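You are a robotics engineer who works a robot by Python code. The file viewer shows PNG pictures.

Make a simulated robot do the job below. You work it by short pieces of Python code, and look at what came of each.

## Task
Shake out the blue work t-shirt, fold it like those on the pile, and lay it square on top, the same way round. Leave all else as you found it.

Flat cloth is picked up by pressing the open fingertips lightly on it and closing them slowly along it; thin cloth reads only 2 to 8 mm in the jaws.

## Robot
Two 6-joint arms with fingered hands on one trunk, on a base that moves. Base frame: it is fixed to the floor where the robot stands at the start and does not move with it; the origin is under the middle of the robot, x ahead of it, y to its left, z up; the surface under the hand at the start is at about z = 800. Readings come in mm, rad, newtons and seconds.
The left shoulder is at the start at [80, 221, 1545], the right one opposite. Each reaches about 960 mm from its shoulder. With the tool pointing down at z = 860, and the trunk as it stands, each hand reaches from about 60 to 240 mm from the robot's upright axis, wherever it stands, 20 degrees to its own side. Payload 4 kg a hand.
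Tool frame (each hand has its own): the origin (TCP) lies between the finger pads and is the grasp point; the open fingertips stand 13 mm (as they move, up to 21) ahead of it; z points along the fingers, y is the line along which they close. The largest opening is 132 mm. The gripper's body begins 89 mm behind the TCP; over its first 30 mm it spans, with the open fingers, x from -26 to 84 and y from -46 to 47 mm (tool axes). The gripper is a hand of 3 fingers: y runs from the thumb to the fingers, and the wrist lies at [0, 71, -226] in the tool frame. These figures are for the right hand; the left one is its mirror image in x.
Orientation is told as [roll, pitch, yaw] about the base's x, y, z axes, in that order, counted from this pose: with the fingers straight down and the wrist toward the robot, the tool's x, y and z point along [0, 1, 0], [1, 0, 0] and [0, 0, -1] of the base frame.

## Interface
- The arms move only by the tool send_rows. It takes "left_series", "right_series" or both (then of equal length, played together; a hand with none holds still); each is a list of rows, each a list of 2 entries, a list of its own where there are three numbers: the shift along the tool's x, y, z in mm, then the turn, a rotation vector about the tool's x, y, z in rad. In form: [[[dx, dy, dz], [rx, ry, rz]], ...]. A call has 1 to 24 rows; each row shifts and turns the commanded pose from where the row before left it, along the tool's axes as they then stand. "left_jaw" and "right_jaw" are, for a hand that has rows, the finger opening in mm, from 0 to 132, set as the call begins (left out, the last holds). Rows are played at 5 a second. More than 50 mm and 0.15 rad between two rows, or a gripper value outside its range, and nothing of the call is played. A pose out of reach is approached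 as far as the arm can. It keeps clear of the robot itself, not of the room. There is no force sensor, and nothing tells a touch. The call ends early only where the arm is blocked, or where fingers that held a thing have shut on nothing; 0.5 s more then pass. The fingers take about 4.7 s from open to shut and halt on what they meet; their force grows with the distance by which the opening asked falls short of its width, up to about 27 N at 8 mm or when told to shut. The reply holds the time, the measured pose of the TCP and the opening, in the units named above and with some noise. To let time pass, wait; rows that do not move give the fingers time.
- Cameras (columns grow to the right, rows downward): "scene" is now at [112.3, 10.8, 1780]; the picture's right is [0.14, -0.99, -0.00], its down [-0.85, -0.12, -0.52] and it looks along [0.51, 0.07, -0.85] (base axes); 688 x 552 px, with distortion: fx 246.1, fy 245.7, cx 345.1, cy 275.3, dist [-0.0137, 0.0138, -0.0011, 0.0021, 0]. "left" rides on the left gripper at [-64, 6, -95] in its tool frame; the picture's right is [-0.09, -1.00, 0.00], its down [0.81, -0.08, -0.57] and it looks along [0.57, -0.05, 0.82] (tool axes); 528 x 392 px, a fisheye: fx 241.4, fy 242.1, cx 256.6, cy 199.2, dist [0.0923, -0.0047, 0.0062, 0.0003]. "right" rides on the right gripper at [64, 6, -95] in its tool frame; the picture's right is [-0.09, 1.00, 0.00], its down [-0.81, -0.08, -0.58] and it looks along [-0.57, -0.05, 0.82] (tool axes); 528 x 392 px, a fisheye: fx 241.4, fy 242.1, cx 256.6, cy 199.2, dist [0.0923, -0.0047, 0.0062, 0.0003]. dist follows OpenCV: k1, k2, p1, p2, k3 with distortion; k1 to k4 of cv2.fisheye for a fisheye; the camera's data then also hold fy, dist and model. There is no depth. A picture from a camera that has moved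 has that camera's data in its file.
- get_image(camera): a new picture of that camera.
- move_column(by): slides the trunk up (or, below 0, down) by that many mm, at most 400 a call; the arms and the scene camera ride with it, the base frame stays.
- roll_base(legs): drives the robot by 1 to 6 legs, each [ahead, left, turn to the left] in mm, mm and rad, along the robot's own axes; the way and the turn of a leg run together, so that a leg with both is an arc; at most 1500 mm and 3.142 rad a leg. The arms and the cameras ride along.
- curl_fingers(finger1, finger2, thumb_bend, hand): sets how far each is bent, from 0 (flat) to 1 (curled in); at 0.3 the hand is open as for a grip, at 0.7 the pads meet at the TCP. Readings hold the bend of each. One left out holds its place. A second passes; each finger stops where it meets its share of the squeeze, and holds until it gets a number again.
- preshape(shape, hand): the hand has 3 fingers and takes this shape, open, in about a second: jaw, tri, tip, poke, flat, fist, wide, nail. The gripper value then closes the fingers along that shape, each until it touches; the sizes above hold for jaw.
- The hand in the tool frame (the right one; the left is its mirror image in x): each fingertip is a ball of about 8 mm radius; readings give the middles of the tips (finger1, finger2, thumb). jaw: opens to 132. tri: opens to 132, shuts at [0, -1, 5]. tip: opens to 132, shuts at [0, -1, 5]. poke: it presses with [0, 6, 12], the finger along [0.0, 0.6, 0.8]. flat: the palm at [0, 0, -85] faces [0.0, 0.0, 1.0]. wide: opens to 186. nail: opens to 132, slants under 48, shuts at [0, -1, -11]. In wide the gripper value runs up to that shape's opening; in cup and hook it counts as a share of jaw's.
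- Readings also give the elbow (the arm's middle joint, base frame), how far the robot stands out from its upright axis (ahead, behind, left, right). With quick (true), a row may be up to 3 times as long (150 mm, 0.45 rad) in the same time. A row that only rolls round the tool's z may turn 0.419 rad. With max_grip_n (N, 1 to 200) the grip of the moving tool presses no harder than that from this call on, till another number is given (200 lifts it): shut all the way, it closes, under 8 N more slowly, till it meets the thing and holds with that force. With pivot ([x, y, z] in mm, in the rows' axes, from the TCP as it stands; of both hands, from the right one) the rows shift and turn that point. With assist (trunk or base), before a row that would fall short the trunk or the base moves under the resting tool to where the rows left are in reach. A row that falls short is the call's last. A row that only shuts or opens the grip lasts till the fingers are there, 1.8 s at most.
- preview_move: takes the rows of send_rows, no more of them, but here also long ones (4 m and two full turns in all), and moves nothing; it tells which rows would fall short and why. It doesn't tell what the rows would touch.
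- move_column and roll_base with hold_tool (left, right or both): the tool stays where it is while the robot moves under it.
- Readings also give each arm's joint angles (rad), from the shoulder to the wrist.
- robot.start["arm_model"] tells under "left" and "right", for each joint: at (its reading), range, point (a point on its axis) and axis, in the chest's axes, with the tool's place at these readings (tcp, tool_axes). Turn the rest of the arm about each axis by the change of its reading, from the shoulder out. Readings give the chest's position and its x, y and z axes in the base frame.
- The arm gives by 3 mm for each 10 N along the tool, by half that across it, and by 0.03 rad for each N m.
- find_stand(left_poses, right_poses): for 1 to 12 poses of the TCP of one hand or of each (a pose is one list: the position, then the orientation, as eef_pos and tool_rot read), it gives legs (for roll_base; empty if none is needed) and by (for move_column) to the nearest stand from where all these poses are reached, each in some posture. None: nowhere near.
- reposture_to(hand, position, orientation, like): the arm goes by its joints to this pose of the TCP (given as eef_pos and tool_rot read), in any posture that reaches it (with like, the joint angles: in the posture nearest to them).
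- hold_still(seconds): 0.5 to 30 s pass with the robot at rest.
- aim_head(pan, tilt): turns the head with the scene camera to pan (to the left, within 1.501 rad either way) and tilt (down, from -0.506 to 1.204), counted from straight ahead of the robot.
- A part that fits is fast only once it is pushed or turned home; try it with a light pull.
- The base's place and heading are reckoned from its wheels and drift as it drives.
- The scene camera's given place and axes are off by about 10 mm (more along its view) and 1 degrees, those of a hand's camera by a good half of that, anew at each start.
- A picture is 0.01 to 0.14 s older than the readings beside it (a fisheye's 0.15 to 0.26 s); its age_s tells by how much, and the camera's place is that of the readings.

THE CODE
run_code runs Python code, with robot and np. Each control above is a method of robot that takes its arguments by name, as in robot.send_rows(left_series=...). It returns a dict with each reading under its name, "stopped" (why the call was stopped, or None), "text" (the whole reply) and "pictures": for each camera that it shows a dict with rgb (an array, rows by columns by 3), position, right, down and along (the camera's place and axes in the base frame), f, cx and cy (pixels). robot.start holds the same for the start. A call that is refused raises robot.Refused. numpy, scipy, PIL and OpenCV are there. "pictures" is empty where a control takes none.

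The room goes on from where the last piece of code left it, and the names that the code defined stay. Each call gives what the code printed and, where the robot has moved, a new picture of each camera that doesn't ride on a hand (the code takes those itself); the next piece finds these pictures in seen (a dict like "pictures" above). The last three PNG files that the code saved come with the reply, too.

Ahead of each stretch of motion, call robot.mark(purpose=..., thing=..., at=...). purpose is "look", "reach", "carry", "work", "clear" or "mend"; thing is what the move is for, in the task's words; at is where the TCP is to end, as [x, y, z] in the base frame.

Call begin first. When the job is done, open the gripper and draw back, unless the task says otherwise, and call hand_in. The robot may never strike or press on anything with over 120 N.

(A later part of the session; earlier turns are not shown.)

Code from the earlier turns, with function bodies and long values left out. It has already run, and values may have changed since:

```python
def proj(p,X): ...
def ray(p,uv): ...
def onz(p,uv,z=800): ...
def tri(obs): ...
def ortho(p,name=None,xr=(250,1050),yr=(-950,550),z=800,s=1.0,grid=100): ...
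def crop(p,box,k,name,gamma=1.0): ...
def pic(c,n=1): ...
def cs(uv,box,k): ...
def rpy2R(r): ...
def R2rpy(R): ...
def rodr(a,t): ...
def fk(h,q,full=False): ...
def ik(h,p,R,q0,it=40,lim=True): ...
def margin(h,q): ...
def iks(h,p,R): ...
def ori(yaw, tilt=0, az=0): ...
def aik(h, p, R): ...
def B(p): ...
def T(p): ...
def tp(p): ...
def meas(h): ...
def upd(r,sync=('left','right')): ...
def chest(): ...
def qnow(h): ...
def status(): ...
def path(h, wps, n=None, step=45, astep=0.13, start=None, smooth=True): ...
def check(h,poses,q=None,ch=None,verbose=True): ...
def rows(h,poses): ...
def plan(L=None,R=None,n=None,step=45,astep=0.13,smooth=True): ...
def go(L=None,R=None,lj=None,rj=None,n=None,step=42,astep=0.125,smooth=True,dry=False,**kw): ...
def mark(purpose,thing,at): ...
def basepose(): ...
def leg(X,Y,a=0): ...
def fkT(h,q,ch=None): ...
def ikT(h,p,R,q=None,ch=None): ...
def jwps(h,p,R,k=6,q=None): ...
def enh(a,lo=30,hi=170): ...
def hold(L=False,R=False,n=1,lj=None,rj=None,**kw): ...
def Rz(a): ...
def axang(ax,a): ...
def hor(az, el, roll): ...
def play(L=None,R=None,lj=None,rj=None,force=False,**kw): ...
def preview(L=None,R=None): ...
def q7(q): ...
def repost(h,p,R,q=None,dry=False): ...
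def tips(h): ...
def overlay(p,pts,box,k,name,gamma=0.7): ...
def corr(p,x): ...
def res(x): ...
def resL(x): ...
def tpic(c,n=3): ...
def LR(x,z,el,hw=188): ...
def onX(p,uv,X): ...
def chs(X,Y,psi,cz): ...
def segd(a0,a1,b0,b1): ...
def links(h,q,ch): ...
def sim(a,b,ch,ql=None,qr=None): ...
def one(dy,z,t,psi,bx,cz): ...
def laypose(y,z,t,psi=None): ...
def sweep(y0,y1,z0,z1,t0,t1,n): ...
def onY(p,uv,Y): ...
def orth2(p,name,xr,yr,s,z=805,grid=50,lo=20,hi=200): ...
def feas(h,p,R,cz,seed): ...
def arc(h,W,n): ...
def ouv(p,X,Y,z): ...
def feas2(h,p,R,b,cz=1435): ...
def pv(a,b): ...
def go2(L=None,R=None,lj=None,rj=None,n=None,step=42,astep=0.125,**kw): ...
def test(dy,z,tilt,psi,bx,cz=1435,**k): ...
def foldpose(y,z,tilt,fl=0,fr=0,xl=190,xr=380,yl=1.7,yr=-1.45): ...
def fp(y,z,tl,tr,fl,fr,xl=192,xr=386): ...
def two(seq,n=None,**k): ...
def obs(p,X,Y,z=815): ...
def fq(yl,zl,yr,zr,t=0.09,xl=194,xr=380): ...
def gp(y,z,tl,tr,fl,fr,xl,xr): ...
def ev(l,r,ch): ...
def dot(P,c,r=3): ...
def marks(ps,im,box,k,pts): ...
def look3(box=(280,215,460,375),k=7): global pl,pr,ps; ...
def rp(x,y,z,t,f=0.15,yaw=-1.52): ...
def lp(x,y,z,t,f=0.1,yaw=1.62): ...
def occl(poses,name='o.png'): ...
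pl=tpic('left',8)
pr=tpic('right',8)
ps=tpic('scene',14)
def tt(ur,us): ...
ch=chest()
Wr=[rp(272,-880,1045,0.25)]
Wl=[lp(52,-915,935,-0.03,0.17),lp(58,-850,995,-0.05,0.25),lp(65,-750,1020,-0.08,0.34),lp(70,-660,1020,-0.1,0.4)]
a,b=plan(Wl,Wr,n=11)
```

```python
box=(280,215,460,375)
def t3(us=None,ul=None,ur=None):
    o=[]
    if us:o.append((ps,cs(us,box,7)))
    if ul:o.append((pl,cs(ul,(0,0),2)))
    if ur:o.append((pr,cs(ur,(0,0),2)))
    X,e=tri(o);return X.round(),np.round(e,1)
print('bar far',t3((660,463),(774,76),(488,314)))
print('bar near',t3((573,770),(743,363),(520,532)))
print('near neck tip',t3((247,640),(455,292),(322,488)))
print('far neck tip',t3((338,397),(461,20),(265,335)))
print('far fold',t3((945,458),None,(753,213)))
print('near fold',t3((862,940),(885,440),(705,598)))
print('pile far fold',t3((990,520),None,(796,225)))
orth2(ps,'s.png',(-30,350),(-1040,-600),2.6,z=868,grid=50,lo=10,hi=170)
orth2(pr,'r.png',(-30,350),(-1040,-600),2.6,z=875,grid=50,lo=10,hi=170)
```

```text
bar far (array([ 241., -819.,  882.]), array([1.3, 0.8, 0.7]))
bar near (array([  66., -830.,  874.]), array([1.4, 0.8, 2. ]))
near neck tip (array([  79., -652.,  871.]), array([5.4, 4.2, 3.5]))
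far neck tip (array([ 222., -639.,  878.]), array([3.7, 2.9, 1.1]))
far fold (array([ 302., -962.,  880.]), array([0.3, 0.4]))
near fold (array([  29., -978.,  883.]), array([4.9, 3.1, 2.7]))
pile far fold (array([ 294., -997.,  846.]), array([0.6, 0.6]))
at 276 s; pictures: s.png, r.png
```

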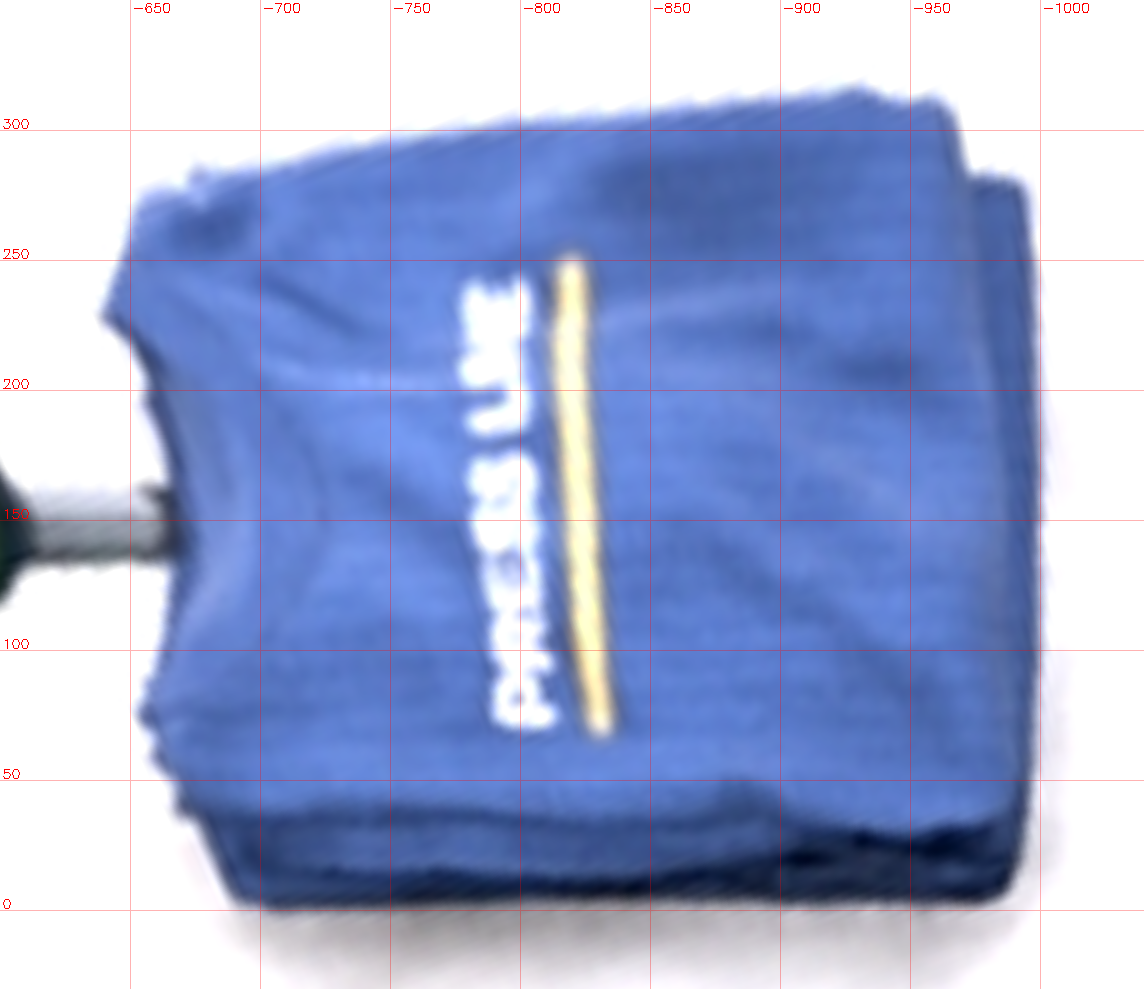

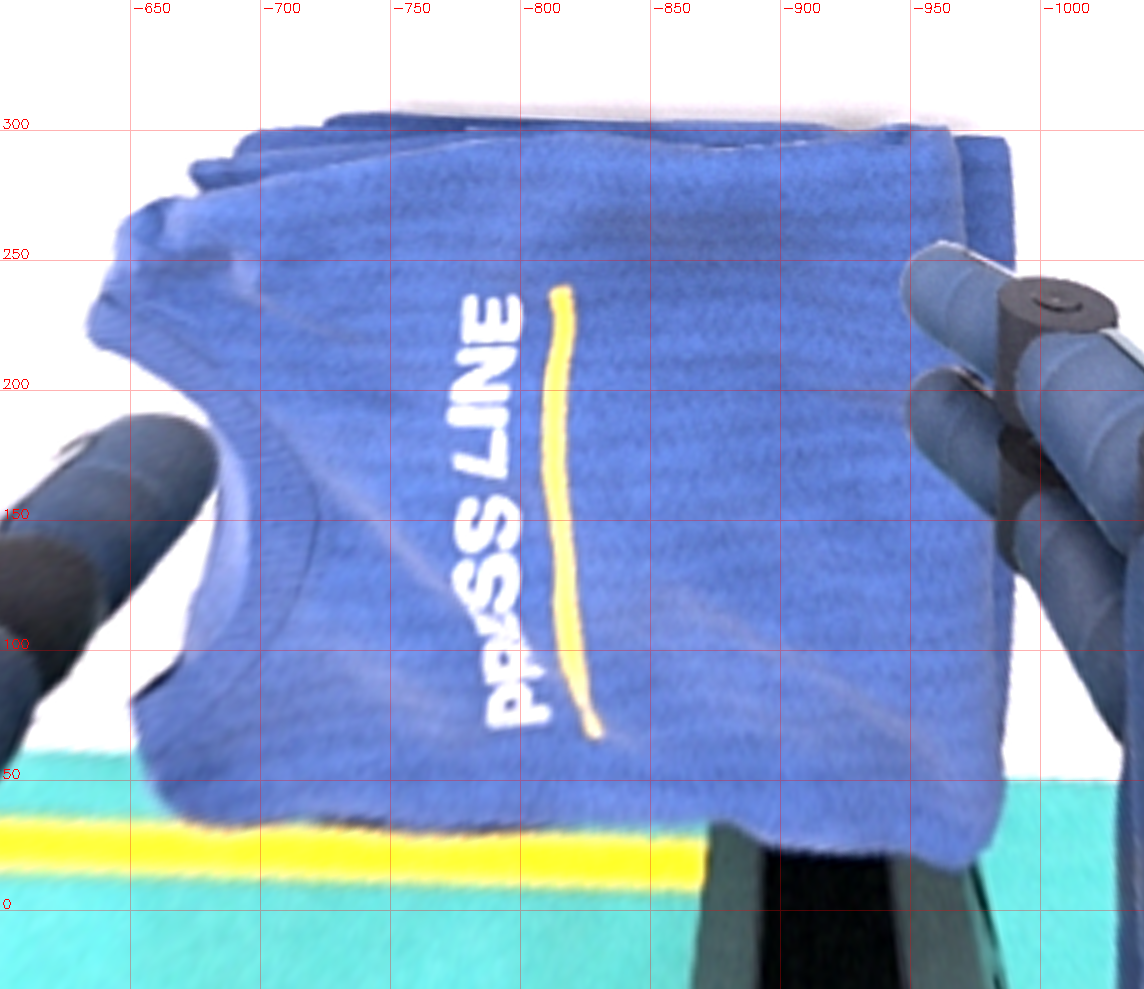

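Request:
hand_in()

```text
Handed in.
```

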